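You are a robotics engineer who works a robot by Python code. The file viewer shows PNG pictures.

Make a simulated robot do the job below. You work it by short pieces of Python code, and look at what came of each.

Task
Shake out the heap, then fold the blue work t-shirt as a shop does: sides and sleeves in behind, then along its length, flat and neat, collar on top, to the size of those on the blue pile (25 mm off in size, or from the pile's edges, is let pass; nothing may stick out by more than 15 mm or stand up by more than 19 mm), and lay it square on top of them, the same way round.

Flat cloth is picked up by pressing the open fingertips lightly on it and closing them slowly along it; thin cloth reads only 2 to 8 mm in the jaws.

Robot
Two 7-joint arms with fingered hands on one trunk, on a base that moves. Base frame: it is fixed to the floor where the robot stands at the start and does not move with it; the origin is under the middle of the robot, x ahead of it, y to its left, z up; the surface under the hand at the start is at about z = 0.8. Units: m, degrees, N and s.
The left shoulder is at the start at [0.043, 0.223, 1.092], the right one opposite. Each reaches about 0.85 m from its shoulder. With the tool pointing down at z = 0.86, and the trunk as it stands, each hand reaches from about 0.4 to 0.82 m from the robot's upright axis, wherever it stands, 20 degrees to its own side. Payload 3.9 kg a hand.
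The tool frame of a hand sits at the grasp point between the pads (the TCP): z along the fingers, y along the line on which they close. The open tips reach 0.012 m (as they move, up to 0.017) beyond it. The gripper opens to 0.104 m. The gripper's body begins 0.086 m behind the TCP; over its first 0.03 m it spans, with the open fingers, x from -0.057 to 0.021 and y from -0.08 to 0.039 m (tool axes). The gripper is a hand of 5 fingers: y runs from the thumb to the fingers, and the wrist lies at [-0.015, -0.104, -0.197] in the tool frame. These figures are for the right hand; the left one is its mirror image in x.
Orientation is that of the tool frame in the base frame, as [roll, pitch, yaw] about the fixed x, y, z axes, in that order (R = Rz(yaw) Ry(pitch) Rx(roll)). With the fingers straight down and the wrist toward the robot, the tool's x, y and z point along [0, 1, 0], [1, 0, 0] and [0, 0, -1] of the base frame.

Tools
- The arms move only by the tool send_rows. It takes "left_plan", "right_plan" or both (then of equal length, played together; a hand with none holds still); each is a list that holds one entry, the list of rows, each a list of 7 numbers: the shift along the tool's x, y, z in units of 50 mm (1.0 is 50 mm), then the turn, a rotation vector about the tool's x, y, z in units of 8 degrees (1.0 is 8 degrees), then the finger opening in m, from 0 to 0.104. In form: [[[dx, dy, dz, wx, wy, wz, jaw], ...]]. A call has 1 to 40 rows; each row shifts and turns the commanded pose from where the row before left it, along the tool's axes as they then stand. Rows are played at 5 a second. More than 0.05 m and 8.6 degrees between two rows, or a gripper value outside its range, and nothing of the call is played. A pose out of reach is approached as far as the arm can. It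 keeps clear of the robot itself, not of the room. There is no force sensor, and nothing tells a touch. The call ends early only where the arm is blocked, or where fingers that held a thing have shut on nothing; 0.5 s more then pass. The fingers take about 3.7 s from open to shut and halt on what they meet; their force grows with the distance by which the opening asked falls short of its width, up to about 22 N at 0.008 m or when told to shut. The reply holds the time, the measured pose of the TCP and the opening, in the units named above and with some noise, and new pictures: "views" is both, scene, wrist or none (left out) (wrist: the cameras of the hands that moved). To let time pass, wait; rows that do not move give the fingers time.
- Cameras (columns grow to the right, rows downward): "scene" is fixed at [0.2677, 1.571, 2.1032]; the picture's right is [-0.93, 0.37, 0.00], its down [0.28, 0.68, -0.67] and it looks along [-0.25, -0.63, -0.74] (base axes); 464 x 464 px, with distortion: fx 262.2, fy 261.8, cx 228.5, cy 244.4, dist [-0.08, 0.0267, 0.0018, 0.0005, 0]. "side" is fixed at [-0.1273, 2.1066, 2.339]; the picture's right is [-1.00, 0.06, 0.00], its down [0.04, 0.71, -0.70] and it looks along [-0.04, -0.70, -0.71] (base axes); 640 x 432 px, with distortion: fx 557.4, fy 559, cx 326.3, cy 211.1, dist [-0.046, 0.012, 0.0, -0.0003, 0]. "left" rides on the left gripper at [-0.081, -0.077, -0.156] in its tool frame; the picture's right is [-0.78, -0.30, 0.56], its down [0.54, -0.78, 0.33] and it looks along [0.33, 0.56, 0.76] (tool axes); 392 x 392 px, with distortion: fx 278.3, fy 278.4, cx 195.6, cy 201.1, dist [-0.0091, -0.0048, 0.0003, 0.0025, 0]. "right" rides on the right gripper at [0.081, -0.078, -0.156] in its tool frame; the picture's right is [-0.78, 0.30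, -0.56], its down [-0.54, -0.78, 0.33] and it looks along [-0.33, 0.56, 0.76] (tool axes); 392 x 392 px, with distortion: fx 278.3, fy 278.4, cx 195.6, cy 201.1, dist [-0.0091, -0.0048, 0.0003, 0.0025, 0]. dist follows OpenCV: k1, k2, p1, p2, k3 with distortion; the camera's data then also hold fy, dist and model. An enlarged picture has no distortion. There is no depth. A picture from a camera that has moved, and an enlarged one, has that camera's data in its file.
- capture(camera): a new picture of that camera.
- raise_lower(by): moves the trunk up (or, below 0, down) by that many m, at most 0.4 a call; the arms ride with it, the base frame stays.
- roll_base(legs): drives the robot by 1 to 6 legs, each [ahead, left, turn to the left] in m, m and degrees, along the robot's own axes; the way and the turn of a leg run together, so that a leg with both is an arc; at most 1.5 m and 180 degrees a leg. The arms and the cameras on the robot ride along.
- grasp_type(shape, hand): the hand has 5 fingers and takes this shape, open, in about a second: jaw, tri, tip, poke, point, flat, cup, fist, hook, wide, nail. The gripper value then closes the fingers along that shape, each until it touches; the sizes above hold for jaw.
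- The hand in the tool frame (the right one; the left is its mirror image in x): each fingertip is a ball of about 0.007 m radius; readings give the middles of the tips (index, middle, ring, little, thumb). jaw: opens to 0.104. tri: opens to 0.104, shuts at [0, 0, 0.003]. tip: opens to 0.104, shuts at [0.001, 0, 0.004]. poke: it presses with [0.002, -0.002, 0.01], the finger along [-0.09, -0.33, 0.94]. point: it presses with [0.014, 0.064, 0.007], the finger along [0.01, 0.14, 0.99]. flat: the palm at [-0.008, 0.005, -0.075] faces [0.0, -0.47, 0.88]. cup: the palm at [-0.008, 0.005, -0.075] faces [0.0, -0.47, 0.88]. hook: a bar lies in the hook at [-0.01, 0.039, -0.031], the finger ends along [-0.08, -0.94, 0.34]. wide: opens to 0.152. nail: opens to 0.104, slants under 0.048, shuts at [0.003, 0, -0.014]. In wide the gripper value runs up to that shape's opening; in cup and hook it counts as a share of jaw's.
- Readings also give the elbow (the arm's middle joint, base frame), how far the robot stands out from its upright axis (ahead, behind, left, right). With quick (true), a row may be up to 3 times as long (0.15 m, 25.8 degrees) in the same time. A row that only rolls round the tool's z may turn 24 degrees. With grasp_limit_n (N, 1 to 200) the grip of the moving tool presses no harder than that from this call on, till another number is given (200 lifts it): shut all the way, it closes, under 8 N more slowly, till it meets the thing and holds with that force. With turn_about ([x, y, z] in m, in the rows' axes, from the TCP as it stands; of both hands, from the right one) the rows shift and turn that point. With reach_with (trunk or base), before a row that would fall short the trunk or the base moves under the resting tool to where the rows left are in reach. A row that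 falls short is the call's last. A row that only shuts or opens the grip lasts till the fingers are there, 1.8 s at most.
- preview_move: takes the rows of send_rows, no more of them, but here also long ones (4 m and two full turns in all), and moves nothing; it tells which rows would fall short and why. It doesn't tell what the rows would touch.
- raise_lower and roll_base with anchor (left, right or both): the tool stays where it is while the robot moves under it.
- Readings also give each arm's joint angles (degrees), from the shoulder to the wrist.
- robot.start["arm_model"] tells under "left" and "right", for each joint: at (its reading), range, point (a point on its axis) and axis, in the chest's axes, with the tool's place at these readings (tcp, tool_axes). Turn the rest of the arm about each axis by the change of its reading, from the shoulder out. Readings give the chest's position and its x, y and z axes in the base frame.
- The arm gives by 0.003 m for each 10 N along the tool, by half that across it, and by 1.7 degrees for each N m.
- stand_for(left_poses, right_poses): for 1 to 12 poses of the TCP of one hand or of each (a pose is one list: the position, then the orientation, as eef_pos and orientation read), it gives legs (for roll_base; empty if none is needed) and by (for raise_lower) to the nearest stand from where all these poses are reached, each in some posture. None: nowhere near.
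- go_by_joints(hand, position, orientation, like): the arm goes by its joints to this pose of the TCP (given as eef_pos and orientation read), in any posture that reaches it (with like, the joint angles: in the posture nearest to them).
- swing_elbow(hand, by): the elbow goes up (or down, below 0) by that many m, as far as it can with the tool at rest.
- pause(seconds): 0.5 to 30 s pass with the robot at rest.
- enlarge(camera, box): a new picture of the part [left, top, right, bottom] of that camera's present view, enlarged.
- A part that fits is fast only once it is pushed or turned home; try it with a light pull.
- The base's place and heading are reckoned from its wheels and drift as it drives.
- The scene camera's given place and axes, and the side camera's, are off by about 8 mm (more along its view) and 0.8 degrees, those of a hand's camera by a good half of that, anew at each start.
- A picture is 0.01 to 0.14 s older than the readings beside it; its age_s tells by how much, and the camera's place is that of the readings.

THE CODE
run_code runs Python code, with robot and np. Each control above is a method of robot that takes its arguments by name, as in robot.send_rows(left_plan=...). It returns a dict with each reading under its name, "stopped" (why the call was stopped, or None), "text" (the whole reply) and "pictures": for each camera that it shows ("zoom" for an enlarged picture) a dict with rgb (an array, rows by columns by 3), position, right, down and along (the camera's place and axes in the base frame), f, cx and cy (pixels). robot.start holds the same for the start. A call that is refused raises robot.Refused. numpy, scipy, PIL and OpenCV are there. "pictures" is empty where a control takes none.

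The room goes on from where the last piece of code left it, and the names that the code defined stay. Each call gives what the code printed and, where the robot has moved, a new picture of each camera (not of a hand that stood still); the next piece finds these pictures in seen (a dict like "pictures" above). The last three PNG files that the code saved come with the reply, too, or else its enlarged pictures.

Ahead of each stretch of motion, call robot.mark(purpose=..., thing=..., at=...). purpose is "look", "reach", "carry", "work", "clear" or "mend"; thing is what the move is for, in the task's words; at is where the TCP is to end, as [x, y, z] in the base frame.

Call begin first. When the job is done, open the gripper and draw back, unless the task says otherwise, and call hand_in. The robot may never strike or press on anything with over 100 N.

Request:
begin()

```text
The code runs in /workdir/runs/start0.
t: 0.0
left_eef_pos: [0.3944, 0.2611, 1.1096]
left_orientation: [-179.9, 0.0, 90.0]
left_gripper_width: 0.1037
left_shape: jaw
left_fingertips: [[-0.0057, 0.0576, 0.003], [0.0101, 0.0588, 0.0051], [0.0277, 0.0599, -0.0001], [0.0429, 0.0565, -0.019], [0.0001, -0.0592, 0.0019]]
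left_joint angles: [125.4, 66.6, -75.3, 124.1, 91.3, -97.7, 57.1]
left_elbow: [0.17, 0.516, 1.168]
right_eef_pos: [0.4997, -0.1299, 1.0783]
right_orientation: [-179.9, 0.0, 90.0]
right_gripper_width: 0.1037
right_shape: jaw
right_fingertips: [[0.0061, 0.0573, 0.0021], [-0.0109, 0.059, 0.0041], [-0.0278, 0.0592, -0.0011], [-0.0428, 0.0564, -0.0186], [-0.0002, -0.0582, 0.0019]]
right_joint angles: [111.3, 38.5, -73.3, 107.8, -105.9, 97.3, -114.2]
right_elbow: [0.301, -0.412, 1.165]
trunk travel left (down, up): [-0.212, 0.179]
robot x, y, heading: [0.0011, -0.0002, -0.2]
stands out: [0.58, 0.41, 0.59, 0.48]
chest position: [0.0048, 0.0008, 1.096]
chest axes: [[0.9932, -0.0001, -0.1167], [0.0, 1.0, -0.0007], [0.1167, 0.0007, 0.9932]]
at 0 s; pictures: scene, right, left, side
```

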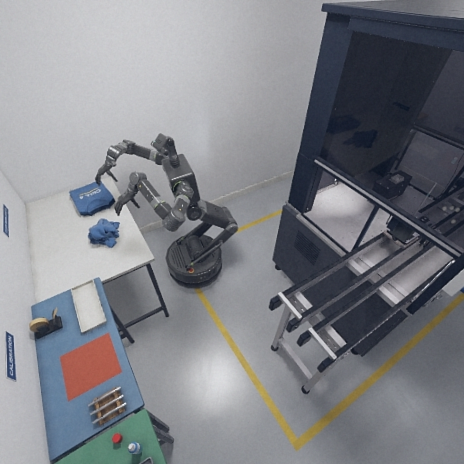

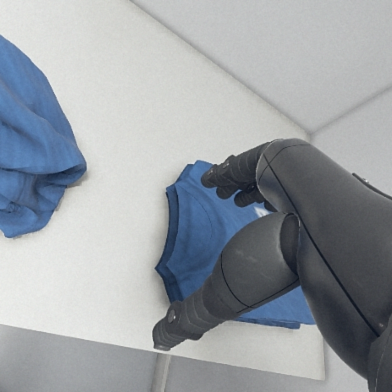

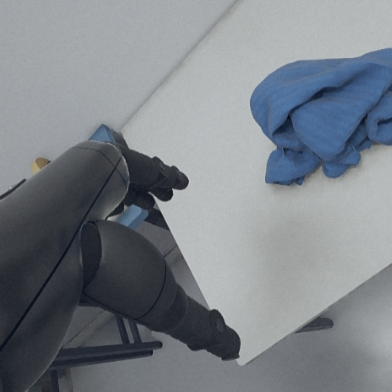

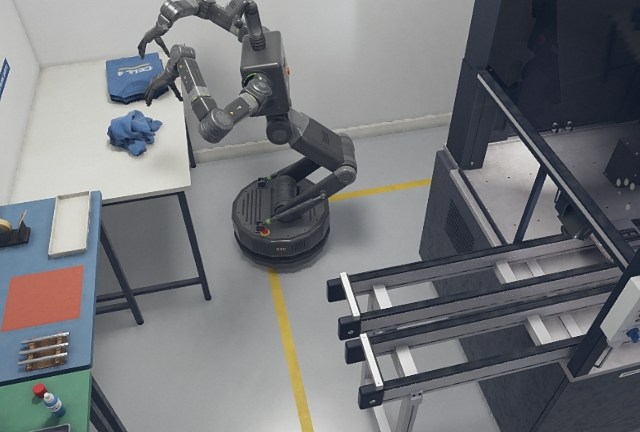

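```python
from PIL import Image
print(robot.start.keys())
for k,v in robot.start['pictures'].items():
    print(k,{a:(b if a!='rgb' else b.shape) for a,b in v.items()})
print(robot.start['arm_model'])
z1=robot.enlarge(camera='side',box=[80,40,200,170])
z2=robot.enlarge(camera='scene',box=[55,170,135,255])
z3=robot.enlarge(camera='side',box=[0,20,230,250])
print(z1['text'])
```

```text
dict_keys(['stopped', 'text', 't', 'left_eef_pos', 'left_orientation', 'left_gripper_width', 'left_shape', 'left_fingertips', 'left_joint angles', 'left_elbow', 'right_eef_pos', 'right_orientation', 'right_gripper_width', 'right_shape', 'right_fingertips', 'right_joint angles', 'right_elbow', 'trunk travel left (down, up)', 'robot x, y, heading', 'stands out', 'chest position', 'chest axes', 'pictures', 'arm_model'])
scene {'position': array([0.2677, 1.571 , 2.1032]), 'right': array([-0.9272,  0.3745,  0.    ]), 'down': array([ 0.2764,  0.6844, -0.6746]), 'along': array([-0.2526, -0.6255, -0.7382]), 'f': 262.2, 'cx': 228.5, 'cy': 244.4, 'fy': 261.8, 'dist': array([-0.08  ,  0.0267,  0.0018,  0.0005,  0.    ]), 'model': 'radial', 'age_s': 0.087, 'rgb': (464, 464, 3)}
right {'position': array([ 0.4219, -0.0486,  1.2342]), 'right': array([ 0.298 , -0.7759,  0.5561]), 'down': array([-0.7774, -0.5353, -0.3302]), 'along': array([ 0.5539, -0.3339, -0.7627]), 'f': 278.3, 'cx': 195.6, 'cy': 201.1, 'fy': 278.4, 'dist': array([-0.0091, -0.0048,  0.0003,  0.0025,  0.    ]), 'model': 'radial', 'age_s': 0.098, 'rgb': (392, 392, 3)}
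left {'position': array([0.3165, 0.1798, 1.2647]), 'right': array([-0.298 , -0.7762, -0.5556]), 'down': array([-0.7776,  0.5351, -0.3302]), 'along': array([ 0.5536,  0.3336, -0.7631]), 'f': 278.3, 'cx': 195.6, 'cy': 201.1, 'fy': 278.4, 'dist': array([-0.0091, -0.0048,  0.0003,  0.0025,  0.    ]), 'model': 'radial', 'age_s': 0.105, 'rgb': (392, 392, 3)}
side {'position': array([-0.1273,  2.1066,  2.339 ]), 'right': array([-0.9983,  0.0574,  0.    ]), 'down': array([ 0.041 ,  0.7117, -0.7013]), 'along': array([-0.0403, -0.7001, -0.7129]), 'f': 557.4, 'cx': 326.3, 'cy': 211.1, 'fy': 559.0, 'dist': array([-0.046 ,  0.012 ,  0.    , -0.0003,  0.    ]), 'model': 'radial', 'age_s': 0.1, 'rgb': (432, 640, 3)}
{'left': {'at': [125.42, 66.65, -75.35, 124.12, 91.33, -97.71, 57.11], 'range': [[-66.0, 170.0], [-23.0, 147.0], [-147.0, 147.0], [2.0, 144.0], [-164.0, 164.0], [-115.0, 115.0], [-172.0, 172.0]], 'point': [[0.0386, 0.1528, 0.0006], [0.0386, 0.2223, 0.0007], [0.0703, 0.3125, 0.0233], [0.1558, 0.5153, 0.0907], [0.1963, 0.4457, 0.1479], [0.2572, 0.2744, 0.2441], [0.2952, 0.2744, 0.2043]], 'axis': [[0.0001, -1.0, -0.0007], [-0.5806, -0.0006, 0.8142], [-0.3227, -0.918, -0.2308], [0.7508, -0.0998, -0.653], [-0.2962, 0.8327, -0.4678], [-0.6077, -0.5422, -0.5803], [-0.6905, -0.0004, 0.7234]], 'slides': [False, False, False, False, False, False, False], 'tcp': [0.3838, 0.2595, 0.0603], 'tool_axes': [[0.0005, 1.0, 0.001], [0.9932, -0.0006, 0.1161], [0.1161, 0.001, -0.9932]]}, 'right': {'at': [111.26, 38.5, -73.32, 107.84, -105.87, 97.33, -114.23], 'range': [[-66.0, 170.0], [-23.0, 147.0], [-147.0, 147.0], [2.0, 144.0], [-164.0, 164.0], [-115.0, 115.0], [-172.0, 172.0]], 'point': [[0.0386, -0.1543, 0.0004], [0.0386, -0.2238, 0.0004], [0.1103, -0.285, 0.0283], [0.2865, -0.4128, 0.1032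], [0.3231, -0.3326, 0.1478], [0.3654, -0.1467, 0.2247], [0.4034, -0.1466, 0.185]], 'axis': [[0.0001, -1.0, -0.0007], [0.3637, 0.0007, -0.9315], [0.729, -0.6227, 0.2842], [-0.5148, -0.2252, 0.8272], [0.206, 0.9041, 0.3743], [-0.6596, 0.4109, -0.6293], [0.6906, 0.001, -0.7232]], 'slides': [False, False, False, False, False, False, False], 'tcp': [0.4921, -0.1314, 0.041], 'tool_axes': [[-0.0003, 1.0, 0.001], [0.9932, 0.0002, 0.1163], [0.1163, 0.0011, -0.9932]]}}
3.31 times; it has an f, cx and cy of its own
at 0 s; pictures: 002_zoom.png, 003_zoom.png, 004_zoom.png
```

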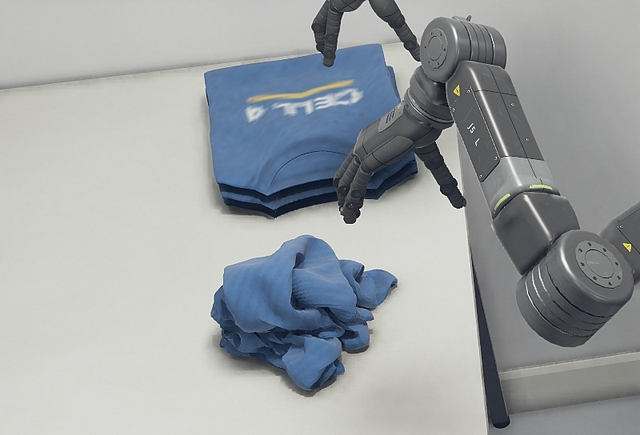

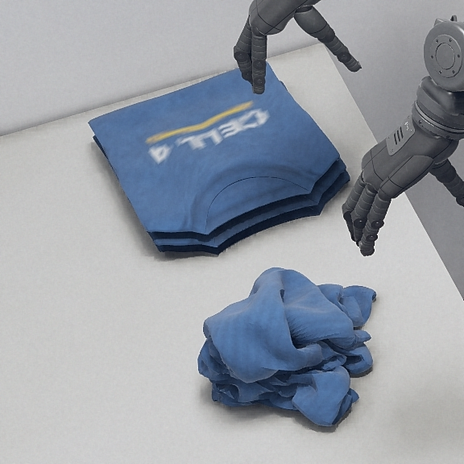

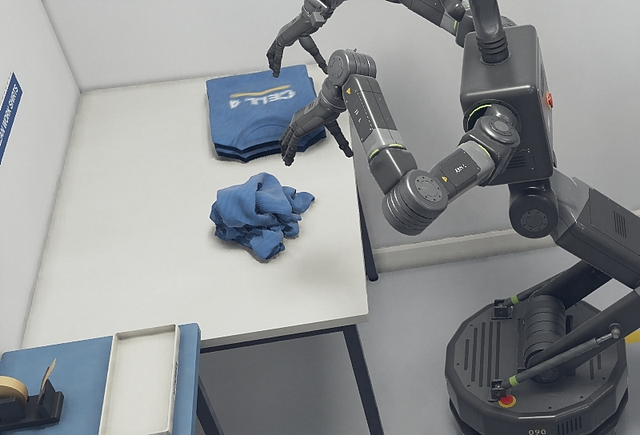

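```python
import cv2, json
from scipy.spatial.transform import Rotation as Rot
def camK(c):
    return np.array([[c['f'],0,c['cx']],[0,c.get('fy',c['f']),c['cy']],[0,0,1.]]), np.array(c.get('dist',np.zeros(5)),float)
def camR(c):
    M=np.array([c['right'],c['down'],c['along']],float)
    return M
def proj(c,P):
    P=np.atleast_2d(np.array(P,float))
    K,d=camK(c); X=(P-np.array(c['position']))@camR(c).T
    x=X[:,0]/X[:,2]; y=X[:,1]/X[:,2]; r2=x*x+y*y
    k1,k2,p1,p2,k3=d
    r=1+k1*r2+k2*r2*r2+k3*r2**3
    xd=x*r+2*p1*x*y+p2*(r2+2*x*x); yd=y*r+p1*(r2+2*y*y)+2*p2*x*y
    uv=np.stack([K[0,0]*xd+K[0,2],K[1,1]*yd+K[1,2]],1)
    uv[(X[:,2]<0.01)|(r2>4)]=-1000
    return uv
def ray(c,uv):
    K,d=camK(c)
    n=cv2.undistortPoints(np.array(uv,float).reshape(-1,1,2),K,d).reshape(-1,2)
    D=np.c_[n,np.ones(len(n))]@camR(c)
    return D/np.linalg.norm(D,axis=1)[:,None]
def unproj(c,uv,z=0.8):
    D=ray(c,uv); p=np.array(c['position'])
    t=(z-p[2])/D[:,2]
    return p+D*t[:,None]
def tri(pairs):
    A=np.zeros((3,3));b=np.zeros(3)
    for c,uv in pairs:
        d=ray(c,uv)[0]; M=np.eye(3)-np.outer(d,d); A+=M; b+=M@np.array(c['position'])
    P=np.linalg.solve(A,b)
    return P,[np.round(proj(c,P)[0]-uv,1) for c,uv in pairs]
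def ortho(c,z=0.8,xr=(0.3,1.2),yr=(-0.75,0.75),s=600,grid=True):
    # image up = +x, image left = +y
    W=int((yr[1]-yr[0])*s);H=int((xr[1]-xr[0])*s)
    yy,xx=np.meshgrid(yr[1]-(np.arange(W)+.5)/s, xr[1]-(np.arange(H)+.5)/s)
    uv=proj(c,np.c_[xx.ravel(),yy.ravel(),np.full(xx.size,z)]).astype(np.float32)
    im=cv2.remap(np.ascontiguousarray(c['rgb']),uv[:,0].reshape(H,W),uv[:,1].reshape(H,W),cv2.INTER_CUBIC)
    if grid:
        o=im.copy()
        for x in np.arange(np.ceil(xr[0]*10)/10,xr[1],0.1):
            v=int((xr[1]-x)*s); cv2.line(o,(0,v),(W,v),(255,60,60),1); cv2.putText(im,'%.1f'%x,(2,v-2),0,0.4,(255,0,0),1);cv2.putText(o,'%.1f'%x,(2,v-2),0,0.4,(255,0,0),1)
        for y in np.arange(np.ceil(yr[0]*10)/10,yr[1],0.1):
            u=int((yr[1]-y)*s); cv2.line(o,(u,0),(u,H),(255,60,60),1); cv2.putText(im,'%.1f'%y,(u+2,12),0,0.4,(255,0,0),1);cv2.putText(o,'%.1f'%y,(u+2,12),0,0.4,(255,0,0),1)
        im=cv2.addWeighted(im,0.65,o,0.35,0)
    return im
def save(im,name): Image.fromarray(im).save(name)
def zoom(cam,box): return robot.enlarge(camera=cam,box=box)['pictures']['zoom']
Zs=z3['pictures']['zoom']; print({a:b for a,b in Zs.items() if a!='rgb'})
Zc=zoom('scene',[15,160,165,310])
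save(ortho(Zs),'a.png'); save(ortho(Zc),'b.png')
S0=robot.start['pictures']
a=ortho(S0['right']); b=ortho(S0['left'])
save(np.vstack([a,b]),'c.png')
```

```text
{'position': array([-0.1273,  2.1066,  2.339 ]), 'right': array([-0.9983,  0.0574,  0.    ]), 'down': array([ 0.041 ,  0.7117, -0.7013]), 'along': array([-0.0403, -0.7001, -0.7129]), 'f': 1038.6, 'cx': 621.4, 'cy': 361.7, 'age_s': 0.1}
at 0 s; pictures: a.png, b.png, c.png
```

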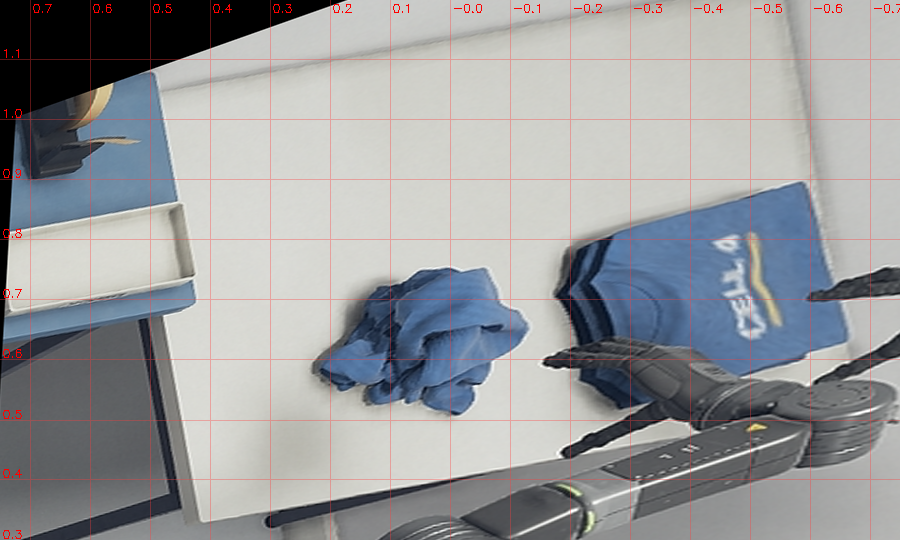

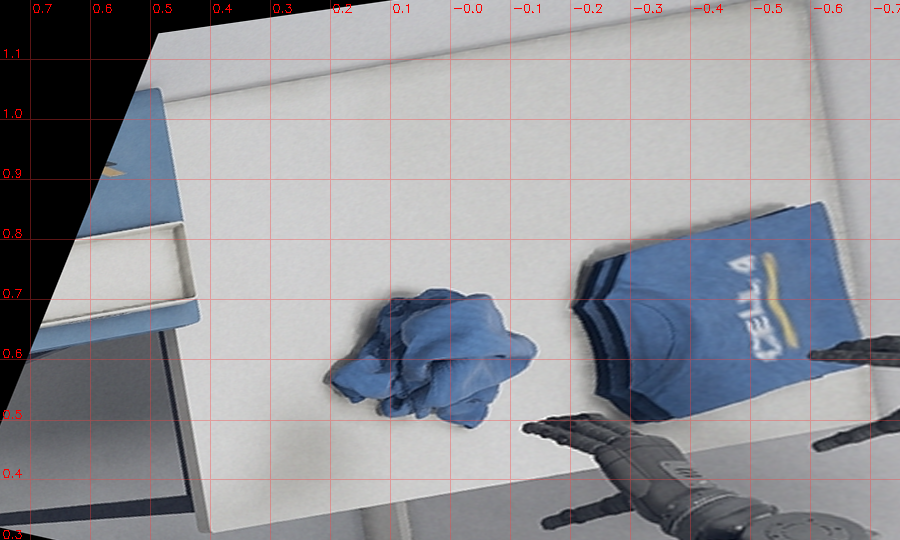

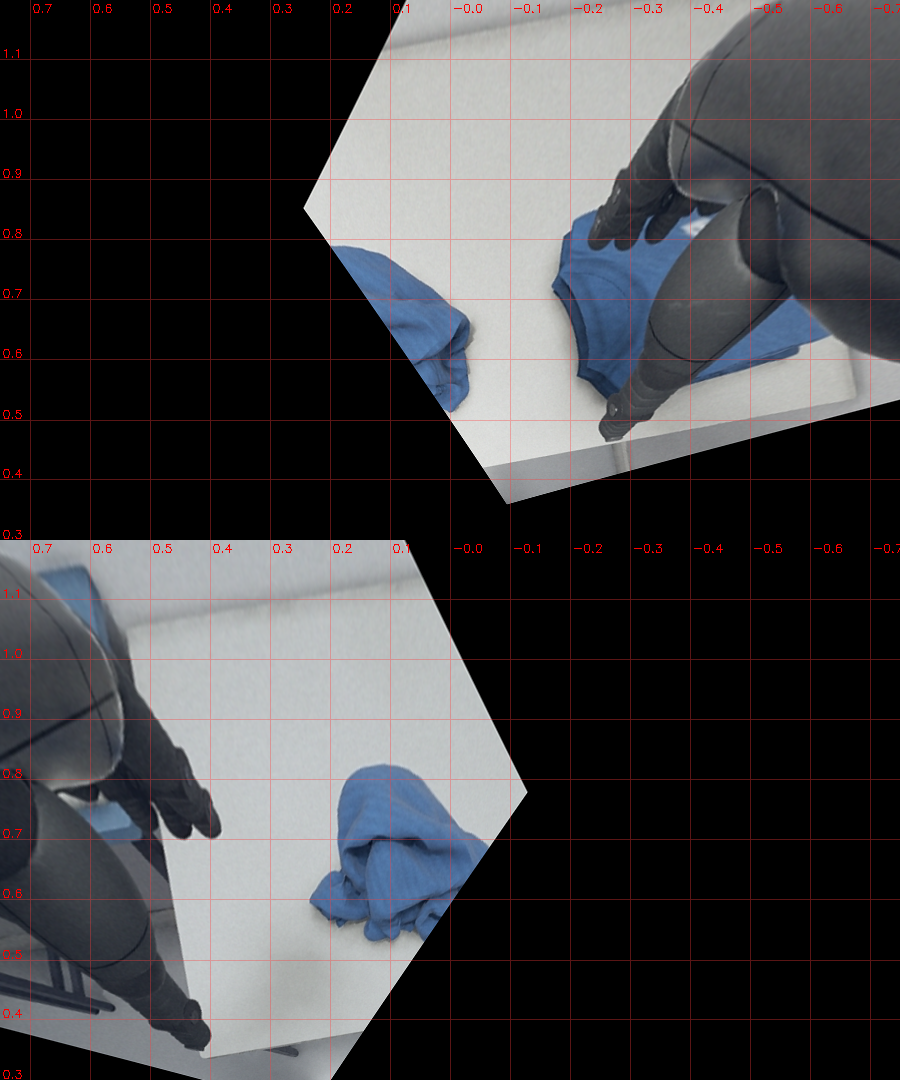

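```python
H1=zoom('side',[100,100,170,165])
H2=zoom('left',[240,40,392,200])
H3=zoom('right',[0,60,140,250])
```

```text
at 0 s; pictures: 006_zoom.png, 007_zoom.png, 008_zoom.png
```

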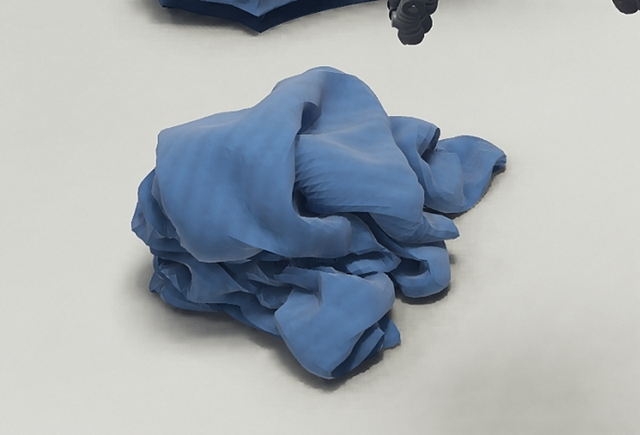

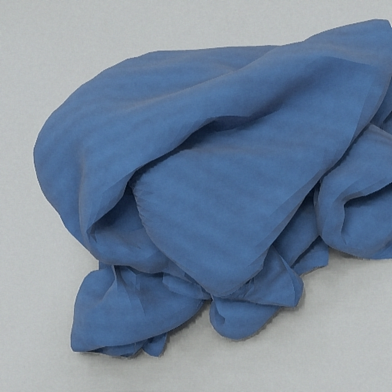

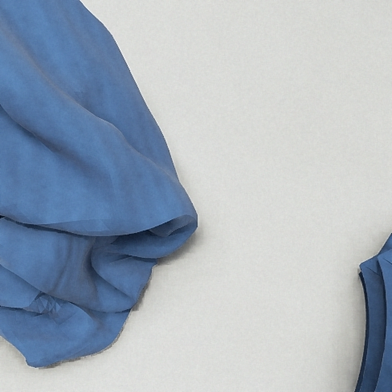

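```python
P1=zoom('side',[95,45,175,112])
P2=zoom('scene',[62,172,122,224])
P3=zoom('right',[140,140,340,345])
```

```text
at 0 s; pictures: 009_zoom.png, 010_zoom.png, 011_zoom.png
```

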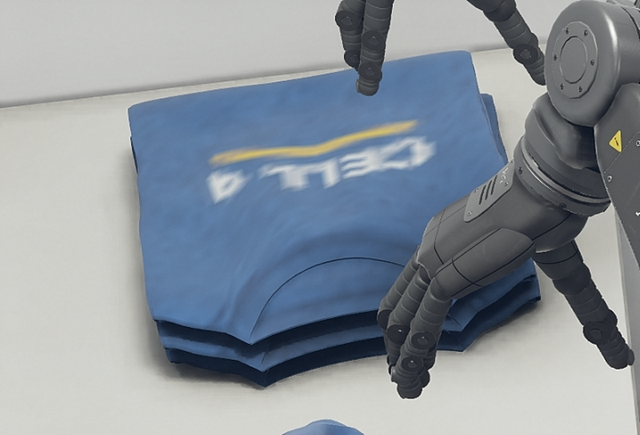

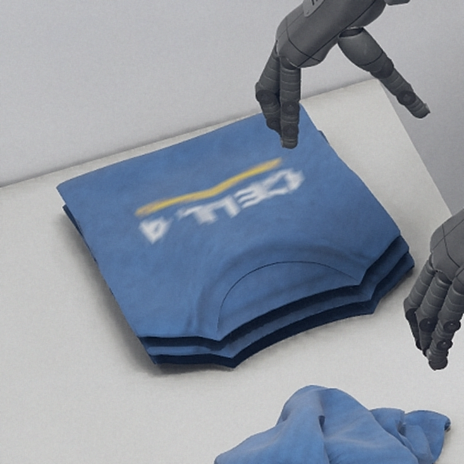

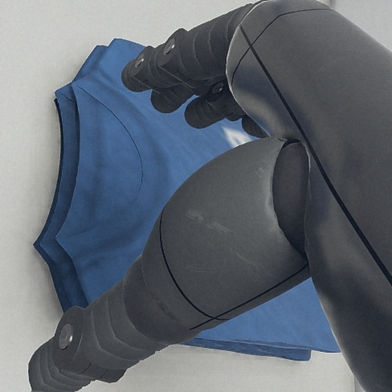

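```python
def Rm(o): return Rot.from_euler('xyz',o,degrees=True).as_matrix()
def tips(st,h):
    return np.array(st[h+'_eef_pos'])+np.array(st[h+'_fingertips'])@Rm(st[h+'_orientation']).T
def overlay(c,pts,k=2,col=(255,0,0)):
    im=cv2.resize(np.ascontiguousarray(c['rgb']),None,fx=k,fy=k,interpolation=cv2.INTER_CUBIC)
    for i,(u,v) in enumerate(proj(c,pts)):
        if u>-500:
            cv2.circle(im,(int((u+.5)*k),int((v+.5)*k)),3,col,-1); cv2.putText(im,str(i),(int(u*k)+5,int(v*k)),0,0.5,col,1)
    return im
st=robot.start
T=np.vstack([tips(st,'left'),tips(st,'right')]); print(T)
C1=zoom('side',[120,20,200,115]); C2=zoom('scene',[88,160,148,220])
save(overlay(C1,T),'a.png'); save(overlay(C2,T),'b.png'); save(np.hstack([overlay(S0['left'],T),overlay(S0['right'],T)]),'c.png')
```

```text
[[ 0.45199468  0.2554      1.10649947]
 [ 0.45319101  0.2712      1.10439738]
 [ 0.45430008  0.2888      1.10959545]
 [ 0.45093308  0.304       1.12850136]
 [ 0.33519677  0.2612      1.10780333]
 [ 0.55699625 -0.1238      1.0761    ]
 [ 0.55869275 -0.1408      1.07409703]
 [ 0.55890183 -0.1577      1.07929667]
 [ 0.55613238 -0.1727      1.09680154]
 [ 0.44149677 -0.1301      1.07650158]]
at 0 s; pictures: a.png, b.png, c.png
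```

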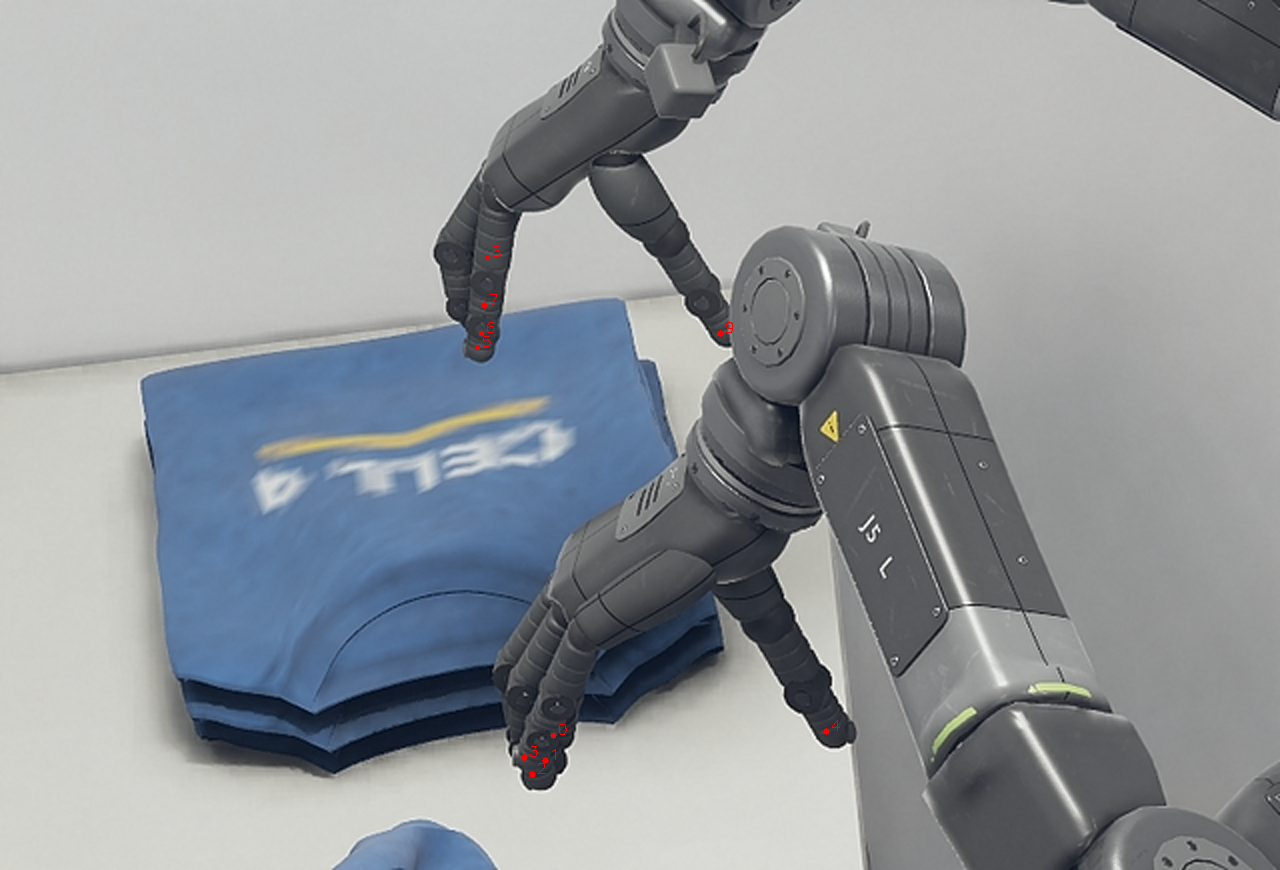

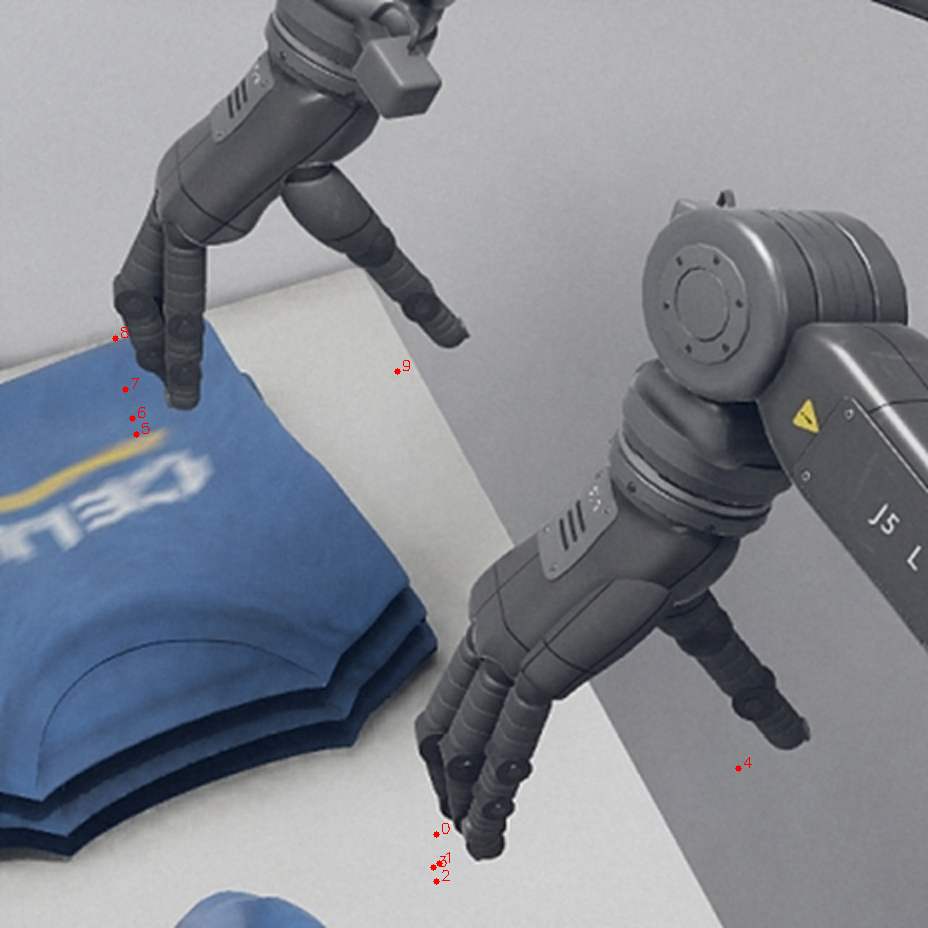

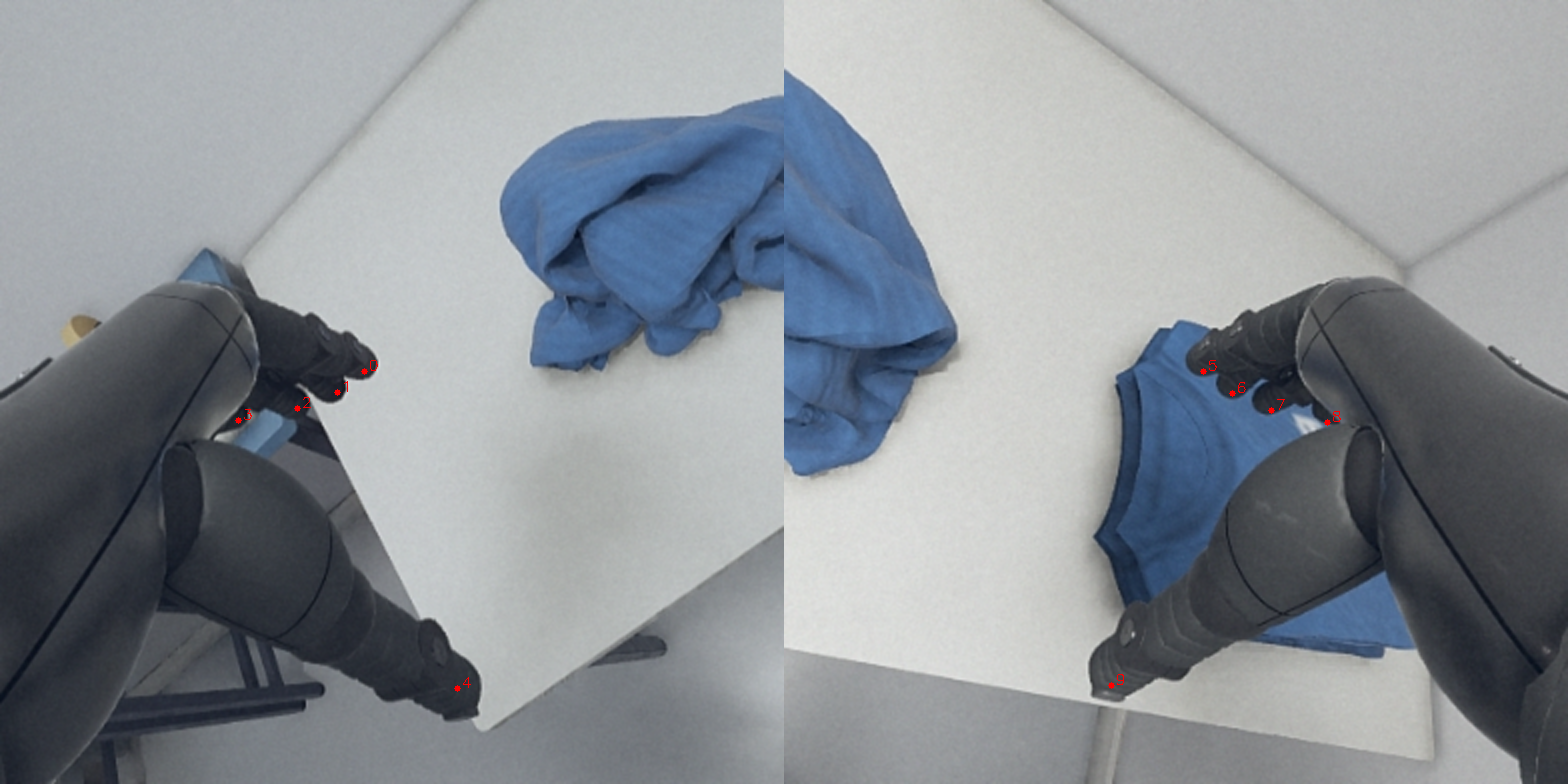

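```python
from scipy.optimize import least_squares
CORR={}
def fix(c,name):
    if name not in CORR or c.get('fixed'): return c
    r,t=CORR[name]; Q=Rot.from_rotvec(r).as_matrix()
    d=dict(c); 
    for k in('right','down','along'): d[k]=Q@np.array(c[k])
    d['position']=np.array(c['position'])+t; d['fixed']=True
    return d
obs={'side':(C1,{5:(480,345),4:(832,729),2:(540,771),9:(724,331)}),'scene':(C2,{5:(183,394),9:(449,331),4:(789,732),2:(485,843)})}
for n,(c,o) in obs.items():
    def res(p):
        CORR[n]=(p[:3],p[3:]); d=fix(c,n)
        e=[(proj(d,T[i])[0]+.5)*2-np.array(uv) for i,uv in o.items()]
        return np.r_[np.ravel(e)/2.0,p[:3]/np.radians(0.6),p[3:]/0.008]
    s=least_squares(res,np.zeros(6)); res(s.x); print(n,np.degrees(s.x[:3]),s.x[3:],np.round(s.fun,1))
def zoom(cam,box): return fix(robot.enlarge(camera=cam,box=box)['pictures']['zoom'],cam)
P1=fix(P1,'side');P2=fix(P2,'scene');Zs=fix(Zs,'side');Zc=fix(Zc,'scene')
# pile top points
pts={'far collar pt':[(P1,(251,343)),(P2,(220,340)),(P3,(73,85))],
     'near collar pt':[(P1,(462,331)),(P2,(360,284)),(P3,(56,238))],
     'far shoulder':[(P1,(153,319)),(P2,(138,336)),(P3,(115,39))],
     'far foot':[(P1,(128,106)),(P2,(56,186))],
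     'near foot':[(P1,(471,51)),(P2,(302,104))],
     'bottom far collar':[(P1,(265,387)),(P2,(234,368))]}
for k,v in pts.items(): print(k,*tri(v))
print(unproj(S0['left'],[(242,365)]),unproj(Zs,[(367,315)]),tri([(S0['left'],(242,365)),(Zs,(367,315))]))
print(tri([(S0['right'],(311,136)),(Zs,(80,91))]))
save(ortho(Zs),'a.png'); save(ortho(Zc),'b.png')
```

```text
side [ 0.03968926 -0.04954149 -0.11359792] [0.00503311 0.00131097 0.00031534] [ 0.6  0.2 -0.  -0.3 -0.5  0.4 -0.2 -0.3  0.1 -0.1 -0.2  0.6  0.2  0. ]
scene [ 0.32916248 -0.16253061  0.54523255] [ 0.00751052 -0.00746031 -0.00573493] [ 1.3 -0.3 -1.1  0.4 -0.7 -0.1  0.4  0.1  0.5 -0.3  0.9  0.9 -0.9 -0.7]
far collar pt [ 0.70666897 -0.16994082  0.84309236] [array([-1.7, -2.5]), array([-1.5,  0.4]), array([-2.5,  2.5])]
near collar pt [ 0.57005674 -0.21897893  0.82601273] [array([-10.2, -14.6]), array([1.4, 9.2]), array([-4.1,  9.2])]
far shoulder [ 0.77745207 -0.18710346  0.85544207] [array([-0.6, -2.5]), array([0.3, 1.6]), array([-0.6,  0.6])]
far foot [ 0.86245199 -0.49487583  0.85284406] [array([ 0.5, -0.5]), array([0. , 0.7])]
near foot [ 0.60295641 -0.56704635  0.85048992] [array([0.3, 0.8]), array([-0.1, -0.2])]
bottom far collar [ 0.71051471 -0.18573953  0.7924458 ] [array([ 0.9, -1.2]), array([-0.2,  1.2])]
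[[0.33641267 0.41003637 0.8       ]] [[0.33271422 0.42322275 0.8       ]] (array([0.3359988 , 0.41403556, 0.79158737]), [array([0.3, 0.5]), array([-0.3,  0.1])])
(array([ 1.23599028, -0.55046445,  0.80175236]), [array([-0.4,  0.1]), array([-0.1, -0.4])])
at 0 s; pictures: a.png, b.png
```

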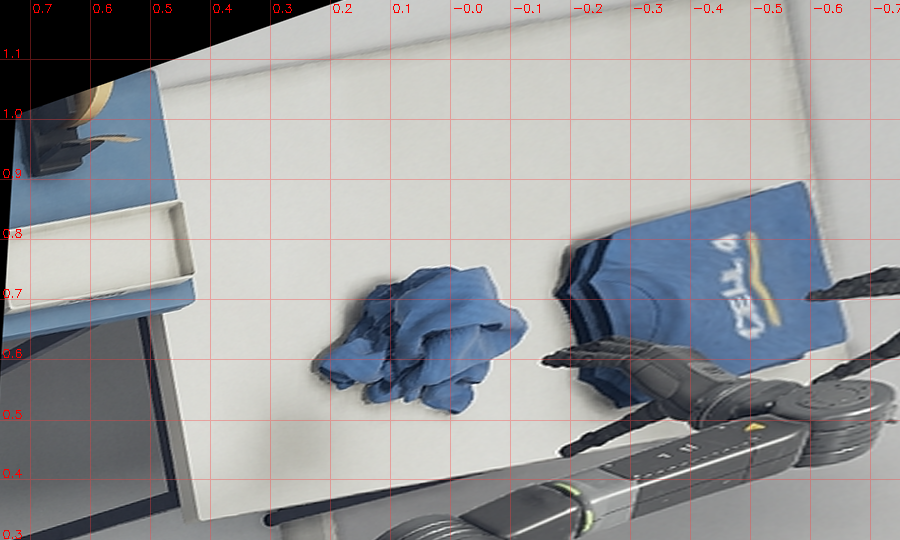

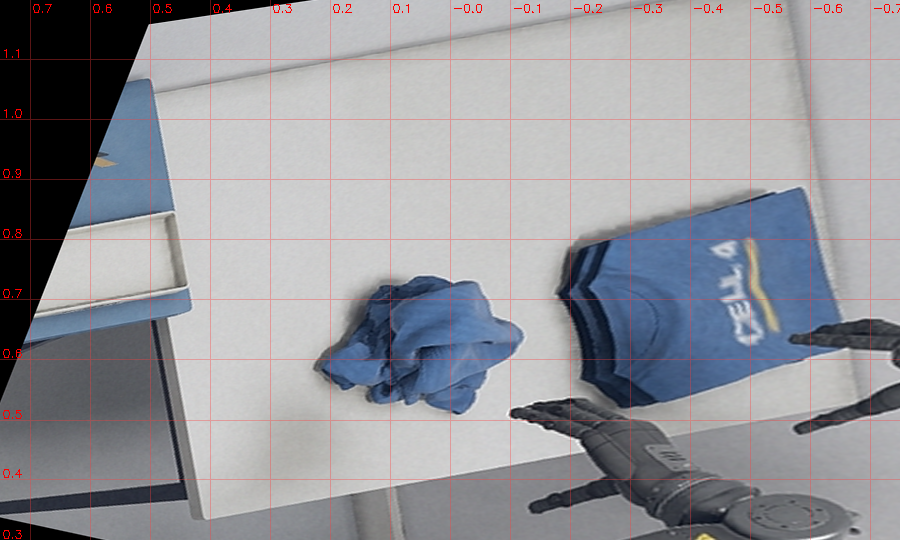

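```python
def enh(im,k=2,lo=1,hi=99):
    im=cv2.resize(np.ascontiguousarray(im),None,fx=k,fy=k,interpolation=cv2.INTER_CUBIC).astype(float)
    m=(im[...,2]-im[...,0])>25
    if m.sum()<100: return im.astype(np.uint8)
    g=im.mean(2); a,b=np.percentile(g[m],[lo,hi])
    o=np.clip((im-a*0.7)/(b*1.15-a*0.7),0,1)*255
    return o.astype(np.uint8)
H4=zoom('side',[103,105,165,160]); H5=zoom('scene',[83,212,125,254]); H6=zoom('left',[280,60,392,180]); H7=zoom('right',[0,120,100,245])
save(enh(H4['rgb']),'a.png'); save(enh(H5['rgb']),'b.png'); save(np.hstack([enh(H6['rgb']),enh(H7['rgb'])]),'c.png')
```

```text
at 0 s; pictures: a.png, b.png, c.png
```

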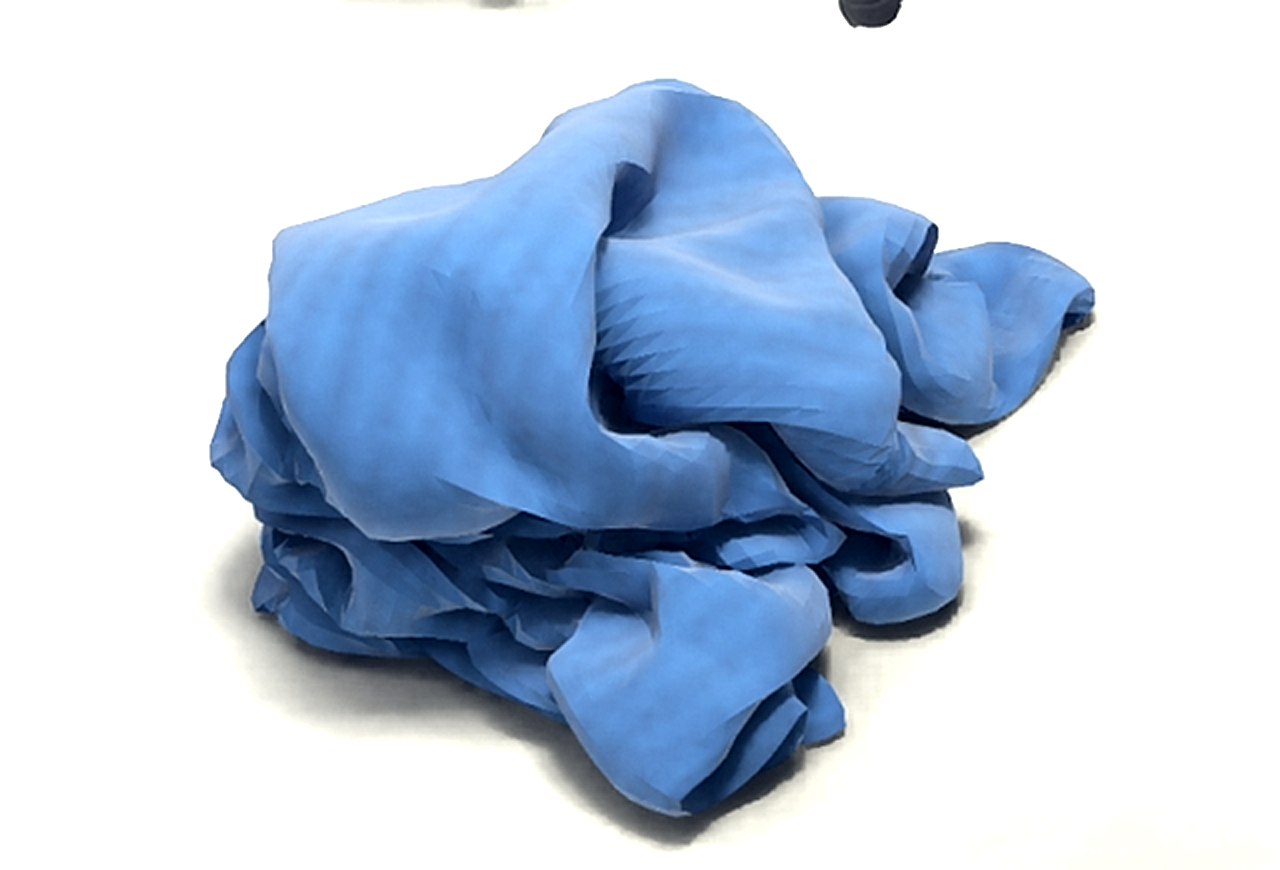

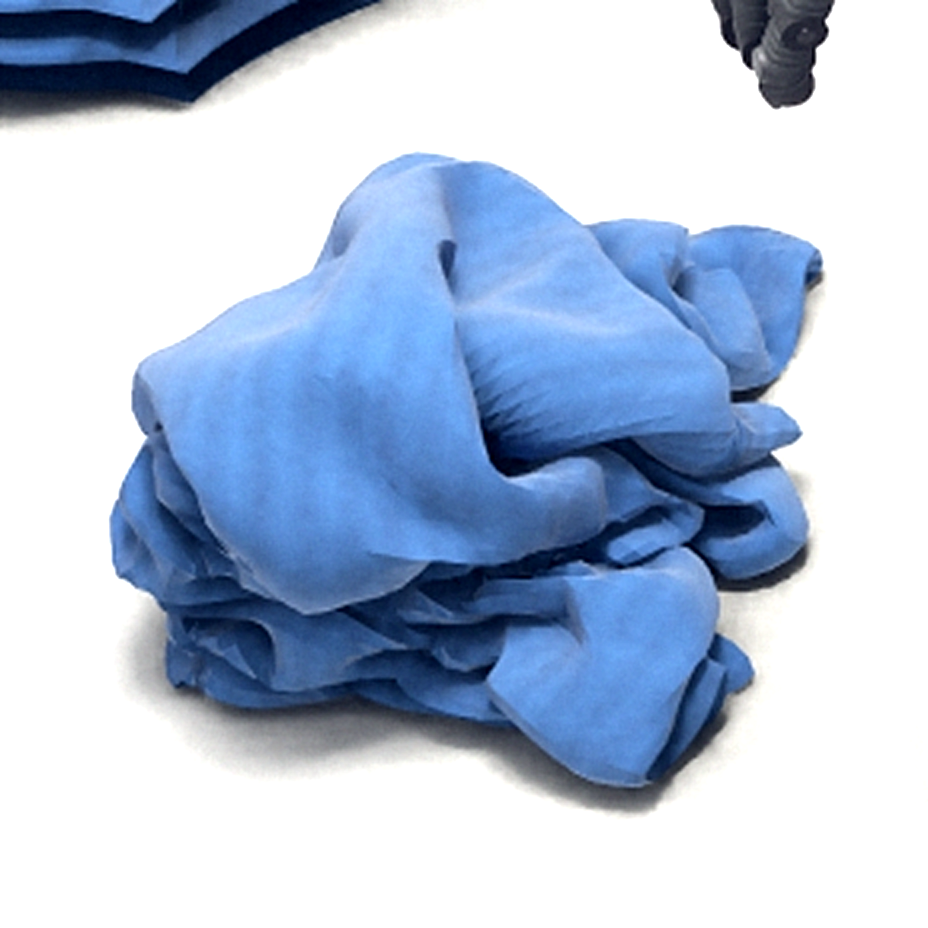

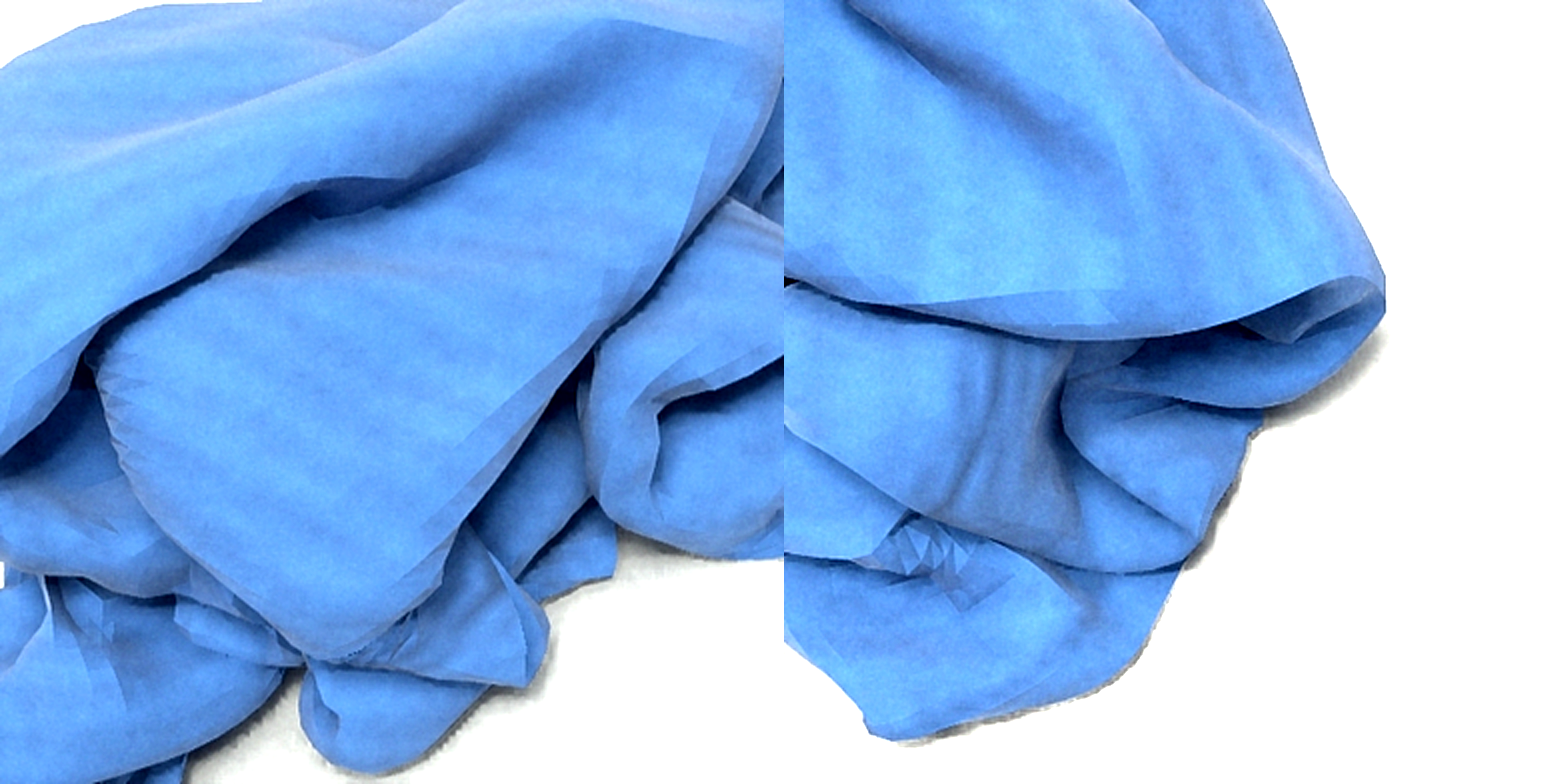

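```python
from scipy.spatial.transform import Slerp
ST=dict(robot.start)
def upd(r):
    for k,v in r.items():
        if k not in('pictures',): ST[k]=v
    return r
def pose(h): return np.array(ST[h+'_eef_pos'],float),Rm(ST[h+'_orientation'])
RD=np.array([[0,1,0],[1,0,0],[0,0,-1.]]).T
def ori(yaw=0,pitch=0,roll=0,spin=0):
    # yaw: heading of the hand; pitch: fingers lifted forward from straight down; roll: about heading axis (+ = tips go left); spin: about tool z
    return Rot.from_euler('z',yaw,degrees=True).as_matrix()@Rot.from_euler('x',roll,degrees=True).as_matrix()@Rot.from_euler('y',-pitch,degrees=True).as_matrix()@RD@Rot.from_euler('z',spin,degrees=True).as_matrix()
def eul(R): return [float(a) for a in Rot.from_matrix(R).as_euler('xyz',degrees=True)]
def ang(A,B): return np.degrees(np.linalg.norm(Rot.from_matrix(A.T@B).as_rotvec()))
def seg(p0,R0,j0,p1,R1,j1,n):
    sl=Slerp([0,1],Rot.from_matrix([R0,R1]))
    return [(p0+(np.array(p1)-p0)*t,sl(t).as_matrix(),j0+(j1-j0)*t) for t in (np.arange(n)+1)/n]
def torows(p,R,L):
    rows=[]
    for q,Q,j in L:
        d=R.T@(np.array(q)-p)/0.05; w=np.degrees(Rot.from_matrix(R.T@Q).as_rotvec())/8
        rows.append([float(x) for x in (*d,*w,min(max(j,0),0.104))]); p,R=np.array(q),Q
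    return rows
JAW={'left':0.104,'right':0.104}
def build(W,v=0.04,w=7.5,ns=None):
    # W: {hand:[(p,R,jaw),...]} same count; None keeps the last
    cur={h:(*pose(h),JAW[h]) for h in W}; out={h:[] for h in W}
    for i in range(len(next(iter(W.values())))):
        tg={}
        for h in W:
            e=W[h][i] or (None,None,None)
            tg[h]=tuple(cur[h][k] if e[k] is None else (np.array(e[k],float) if k<2 else e[k]) for k in range(3))
        vi=v[i] if isinstance(v,(list,tuple)) else v
        n=max(max(1,int(np.ceil(np.linalg.norm(tg[h][0]-cur[h][0])/vi-1e-6)),int(np.ceil(ang(cur[h][1],tg[h][1])/w))) for h in W)
        if ns and ns[i]: n=max(n,ns[i])
        for h in W: out[h]+=seg(*cur[h],*tg[h],n); cur[h]=tg[h]
    return out
def plans(L): return {h+'_plan':[torows(*pose(h),L[h])] for h in L}
def prev(L,**k):
    n=len(next(iter(L.values())))
    if n>40:
        idx=np.unique(np.r_[np.linspace(0,n-1,40).round().astype(int)]); L={h:[L[h][i] for i in idx] for h in L}
    r=robot.preview_move(**plans(L),**k); print('preview',n,'rows:',r['text'][:900]); return r
def show():
    for h in('left','right'): print(h,ST[h+'_eef_pos'],ST[h+'_orientation'],'w',ST[h+'_gripper_width'],'elb',ST[h+'_elbow'],'q',ST[h+'_joint angles'])
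    print('t',ST['t'],'base',ST['robot x, y, heading'],'chest',ST['chest position'],ST['chest axes'][0],'trunk',ST['trunk travel left (down, up)'],'stopped',ST['stopped'])
def run(L,views='none',**k):
    P=plans(L); n=len(next(iter(L.values())))
    for a in range(0,n,40):
        r=upd(robot.send_rows(**{h:[P[h][0][a:a+40]] for h in P},views=views,**k))
        if r['stopped']: print('STOPPED',r['stopped'],r['text']); break
    for h in L: JAW[h]=L[h][-1][2]
    show(); return r
def sf(l=None,r=None):
    k={}
    if l: k['left_poses']=[[*map(float,p),*eul(R)] for p,R in l]
    if r: k['right_poses']=[[*map(float,p),*eul(R)] for p,R in r]
    o=robot.stand_for(**k); print(o['text'] if isinstance(o,dict) and 'text' in o else o); return o
for p,R in [((0.6,0.1,1.6),ori(0,70)),((0.6,0.1,1.7),ori(0,90)),((0.95,0.3,0.81),ori(0,0)),((1.05,0.3,0.81),ori(0,30)),((0.9,0.3,0.81),ori(0,40)),((0.36,0.3,0.81),ori(0,0))]:
    print(p); prev(build({'left':[(p,R,None)]})); sf([(p,R)])
print(tri([(H4,(325,42)),(fix(H5,'scene'),(212,78))]))
print(tri([(H4,(344,406)),(fix(H5,'scene'),(324,392)),(H2,(73,349))]))
```

```text
(0.6, 0.1, 1.6)
preview 14 rows: every row is in reach
left fingertips at the last pose, as now bent (base frame): [[0.62, 0.093, 1.655], [0.622, 0.11, 1.656], [0.618, 0.127, 1.658], [0.599, 0.142, 1.662], [0.58, 0.099, 1.545]]
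legs: [[0.075, 0.0, 0.0]]
by: 0.1
(0.6, 0.1, 1.7)
preview 17 rows: every row is in reach
left fingertips at the last pose, as now bent (base frame): [[0.601, 0.093, 1.76], [0.602, 0.11, 1.761], [0.598, 0.127, 1.762], [0.579, 0.142, 1.759], [0.6, 0.099, 1.643]]
legs: [[0.075, -0.075, 0.0]]
by: 0.1
(0.95, 0.3, 0.81)
preview 16 rows: left hand would fall short: row 12, 13, 14, 15, 16 (row 12: the arm is stretched; short by 0.04 m and 0.0 degrees; no clear posture reaches the last pose from here; it does with the base 0.2 m ahead and 0.0 to the left and the trunk moved by -0.15; with reach_with the robot looks for a place from which the rows are in reach)
left fingertips at the last pose, as now bent (base frame): [[1.007, 0.292, 0.809], [1.008, 0.309, 0.808], [1.009, 0.326, 0.812], [1.006, 0.341, 0.831], [0.89, 0.298, 0.81]]
legs: [[0.3, 0.075, 0.0]]
by: 0.0
(1.05, 0.3, 0.81)
preview 19 rows: left hand would fall short: row 13, 14, 15, 16, 17, 18, 19 (row 13: the arm is stretched; short by 0.007 m and 0.0 degrees; no clear posture reaches the last pose from here; it does with the base 0.2 m ahead and 0.0 to the left and the trunk moved by -0.15; with reach_with the robot looks for a place from which the rows are in reach)
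left fingertips at the last pose, as now bent (base frame): [[1.1, 0.292, 0.838], [1.102, 0.309, 0.838], [1.101, 0.326, 0.842], [1.089, 0.341, 0.857], [0.999, 0.298, 0.78]]
legs: [[0.3, 0.0, 0.0], [0.0, 0.0, -15.0]]
by: 0.0
(0.9, 0.3, 0.81)
preview 15 rows: left hand would fall short: row 14, 15 (row 14: the arm is stretched; short by 0.019 m and 1.0 degrees; the last pose is in reach with the trunk moved by -0.15 m; with reach_with the robot looks for a place from which the rows are in reach)
left fingertips at the last pose, as now bent (base frame): [[0.945, 0.293, 0.847], [0.947, 0.31, 0.847], [0.945, 0.327, 0.85], [0.93, 0.342, 0.863], [0.855, 0.299, 0.772]]
legs: [[0.075, 0.0, 0.0]]
by: -0.2
(0.36, 0.3, 0.81)
preview 8 rows: every row is in reach
left fingertips at the last pose, as now bent (base frame): [[0.417, 0.294, 0.808], [0.418, 0.311, 0.807], [0.419, 0.328, 0.811], [0.416, 0.343, 0.83], [0.3, 0.3, 0.809]]
legs: []
by: 0.0
(array([0.60462979, 0.02090823, 0.90348958]), [array([ 2.1, -4.3]), array([-0.7,  4.4])])
(array([0.58243041, 0.23210942, 0.81349335]), [array([-5.4, -4.7]), array([-2.6,  1.6]), array([3., 6.])])
at 0 s; pictures: scene, side
```

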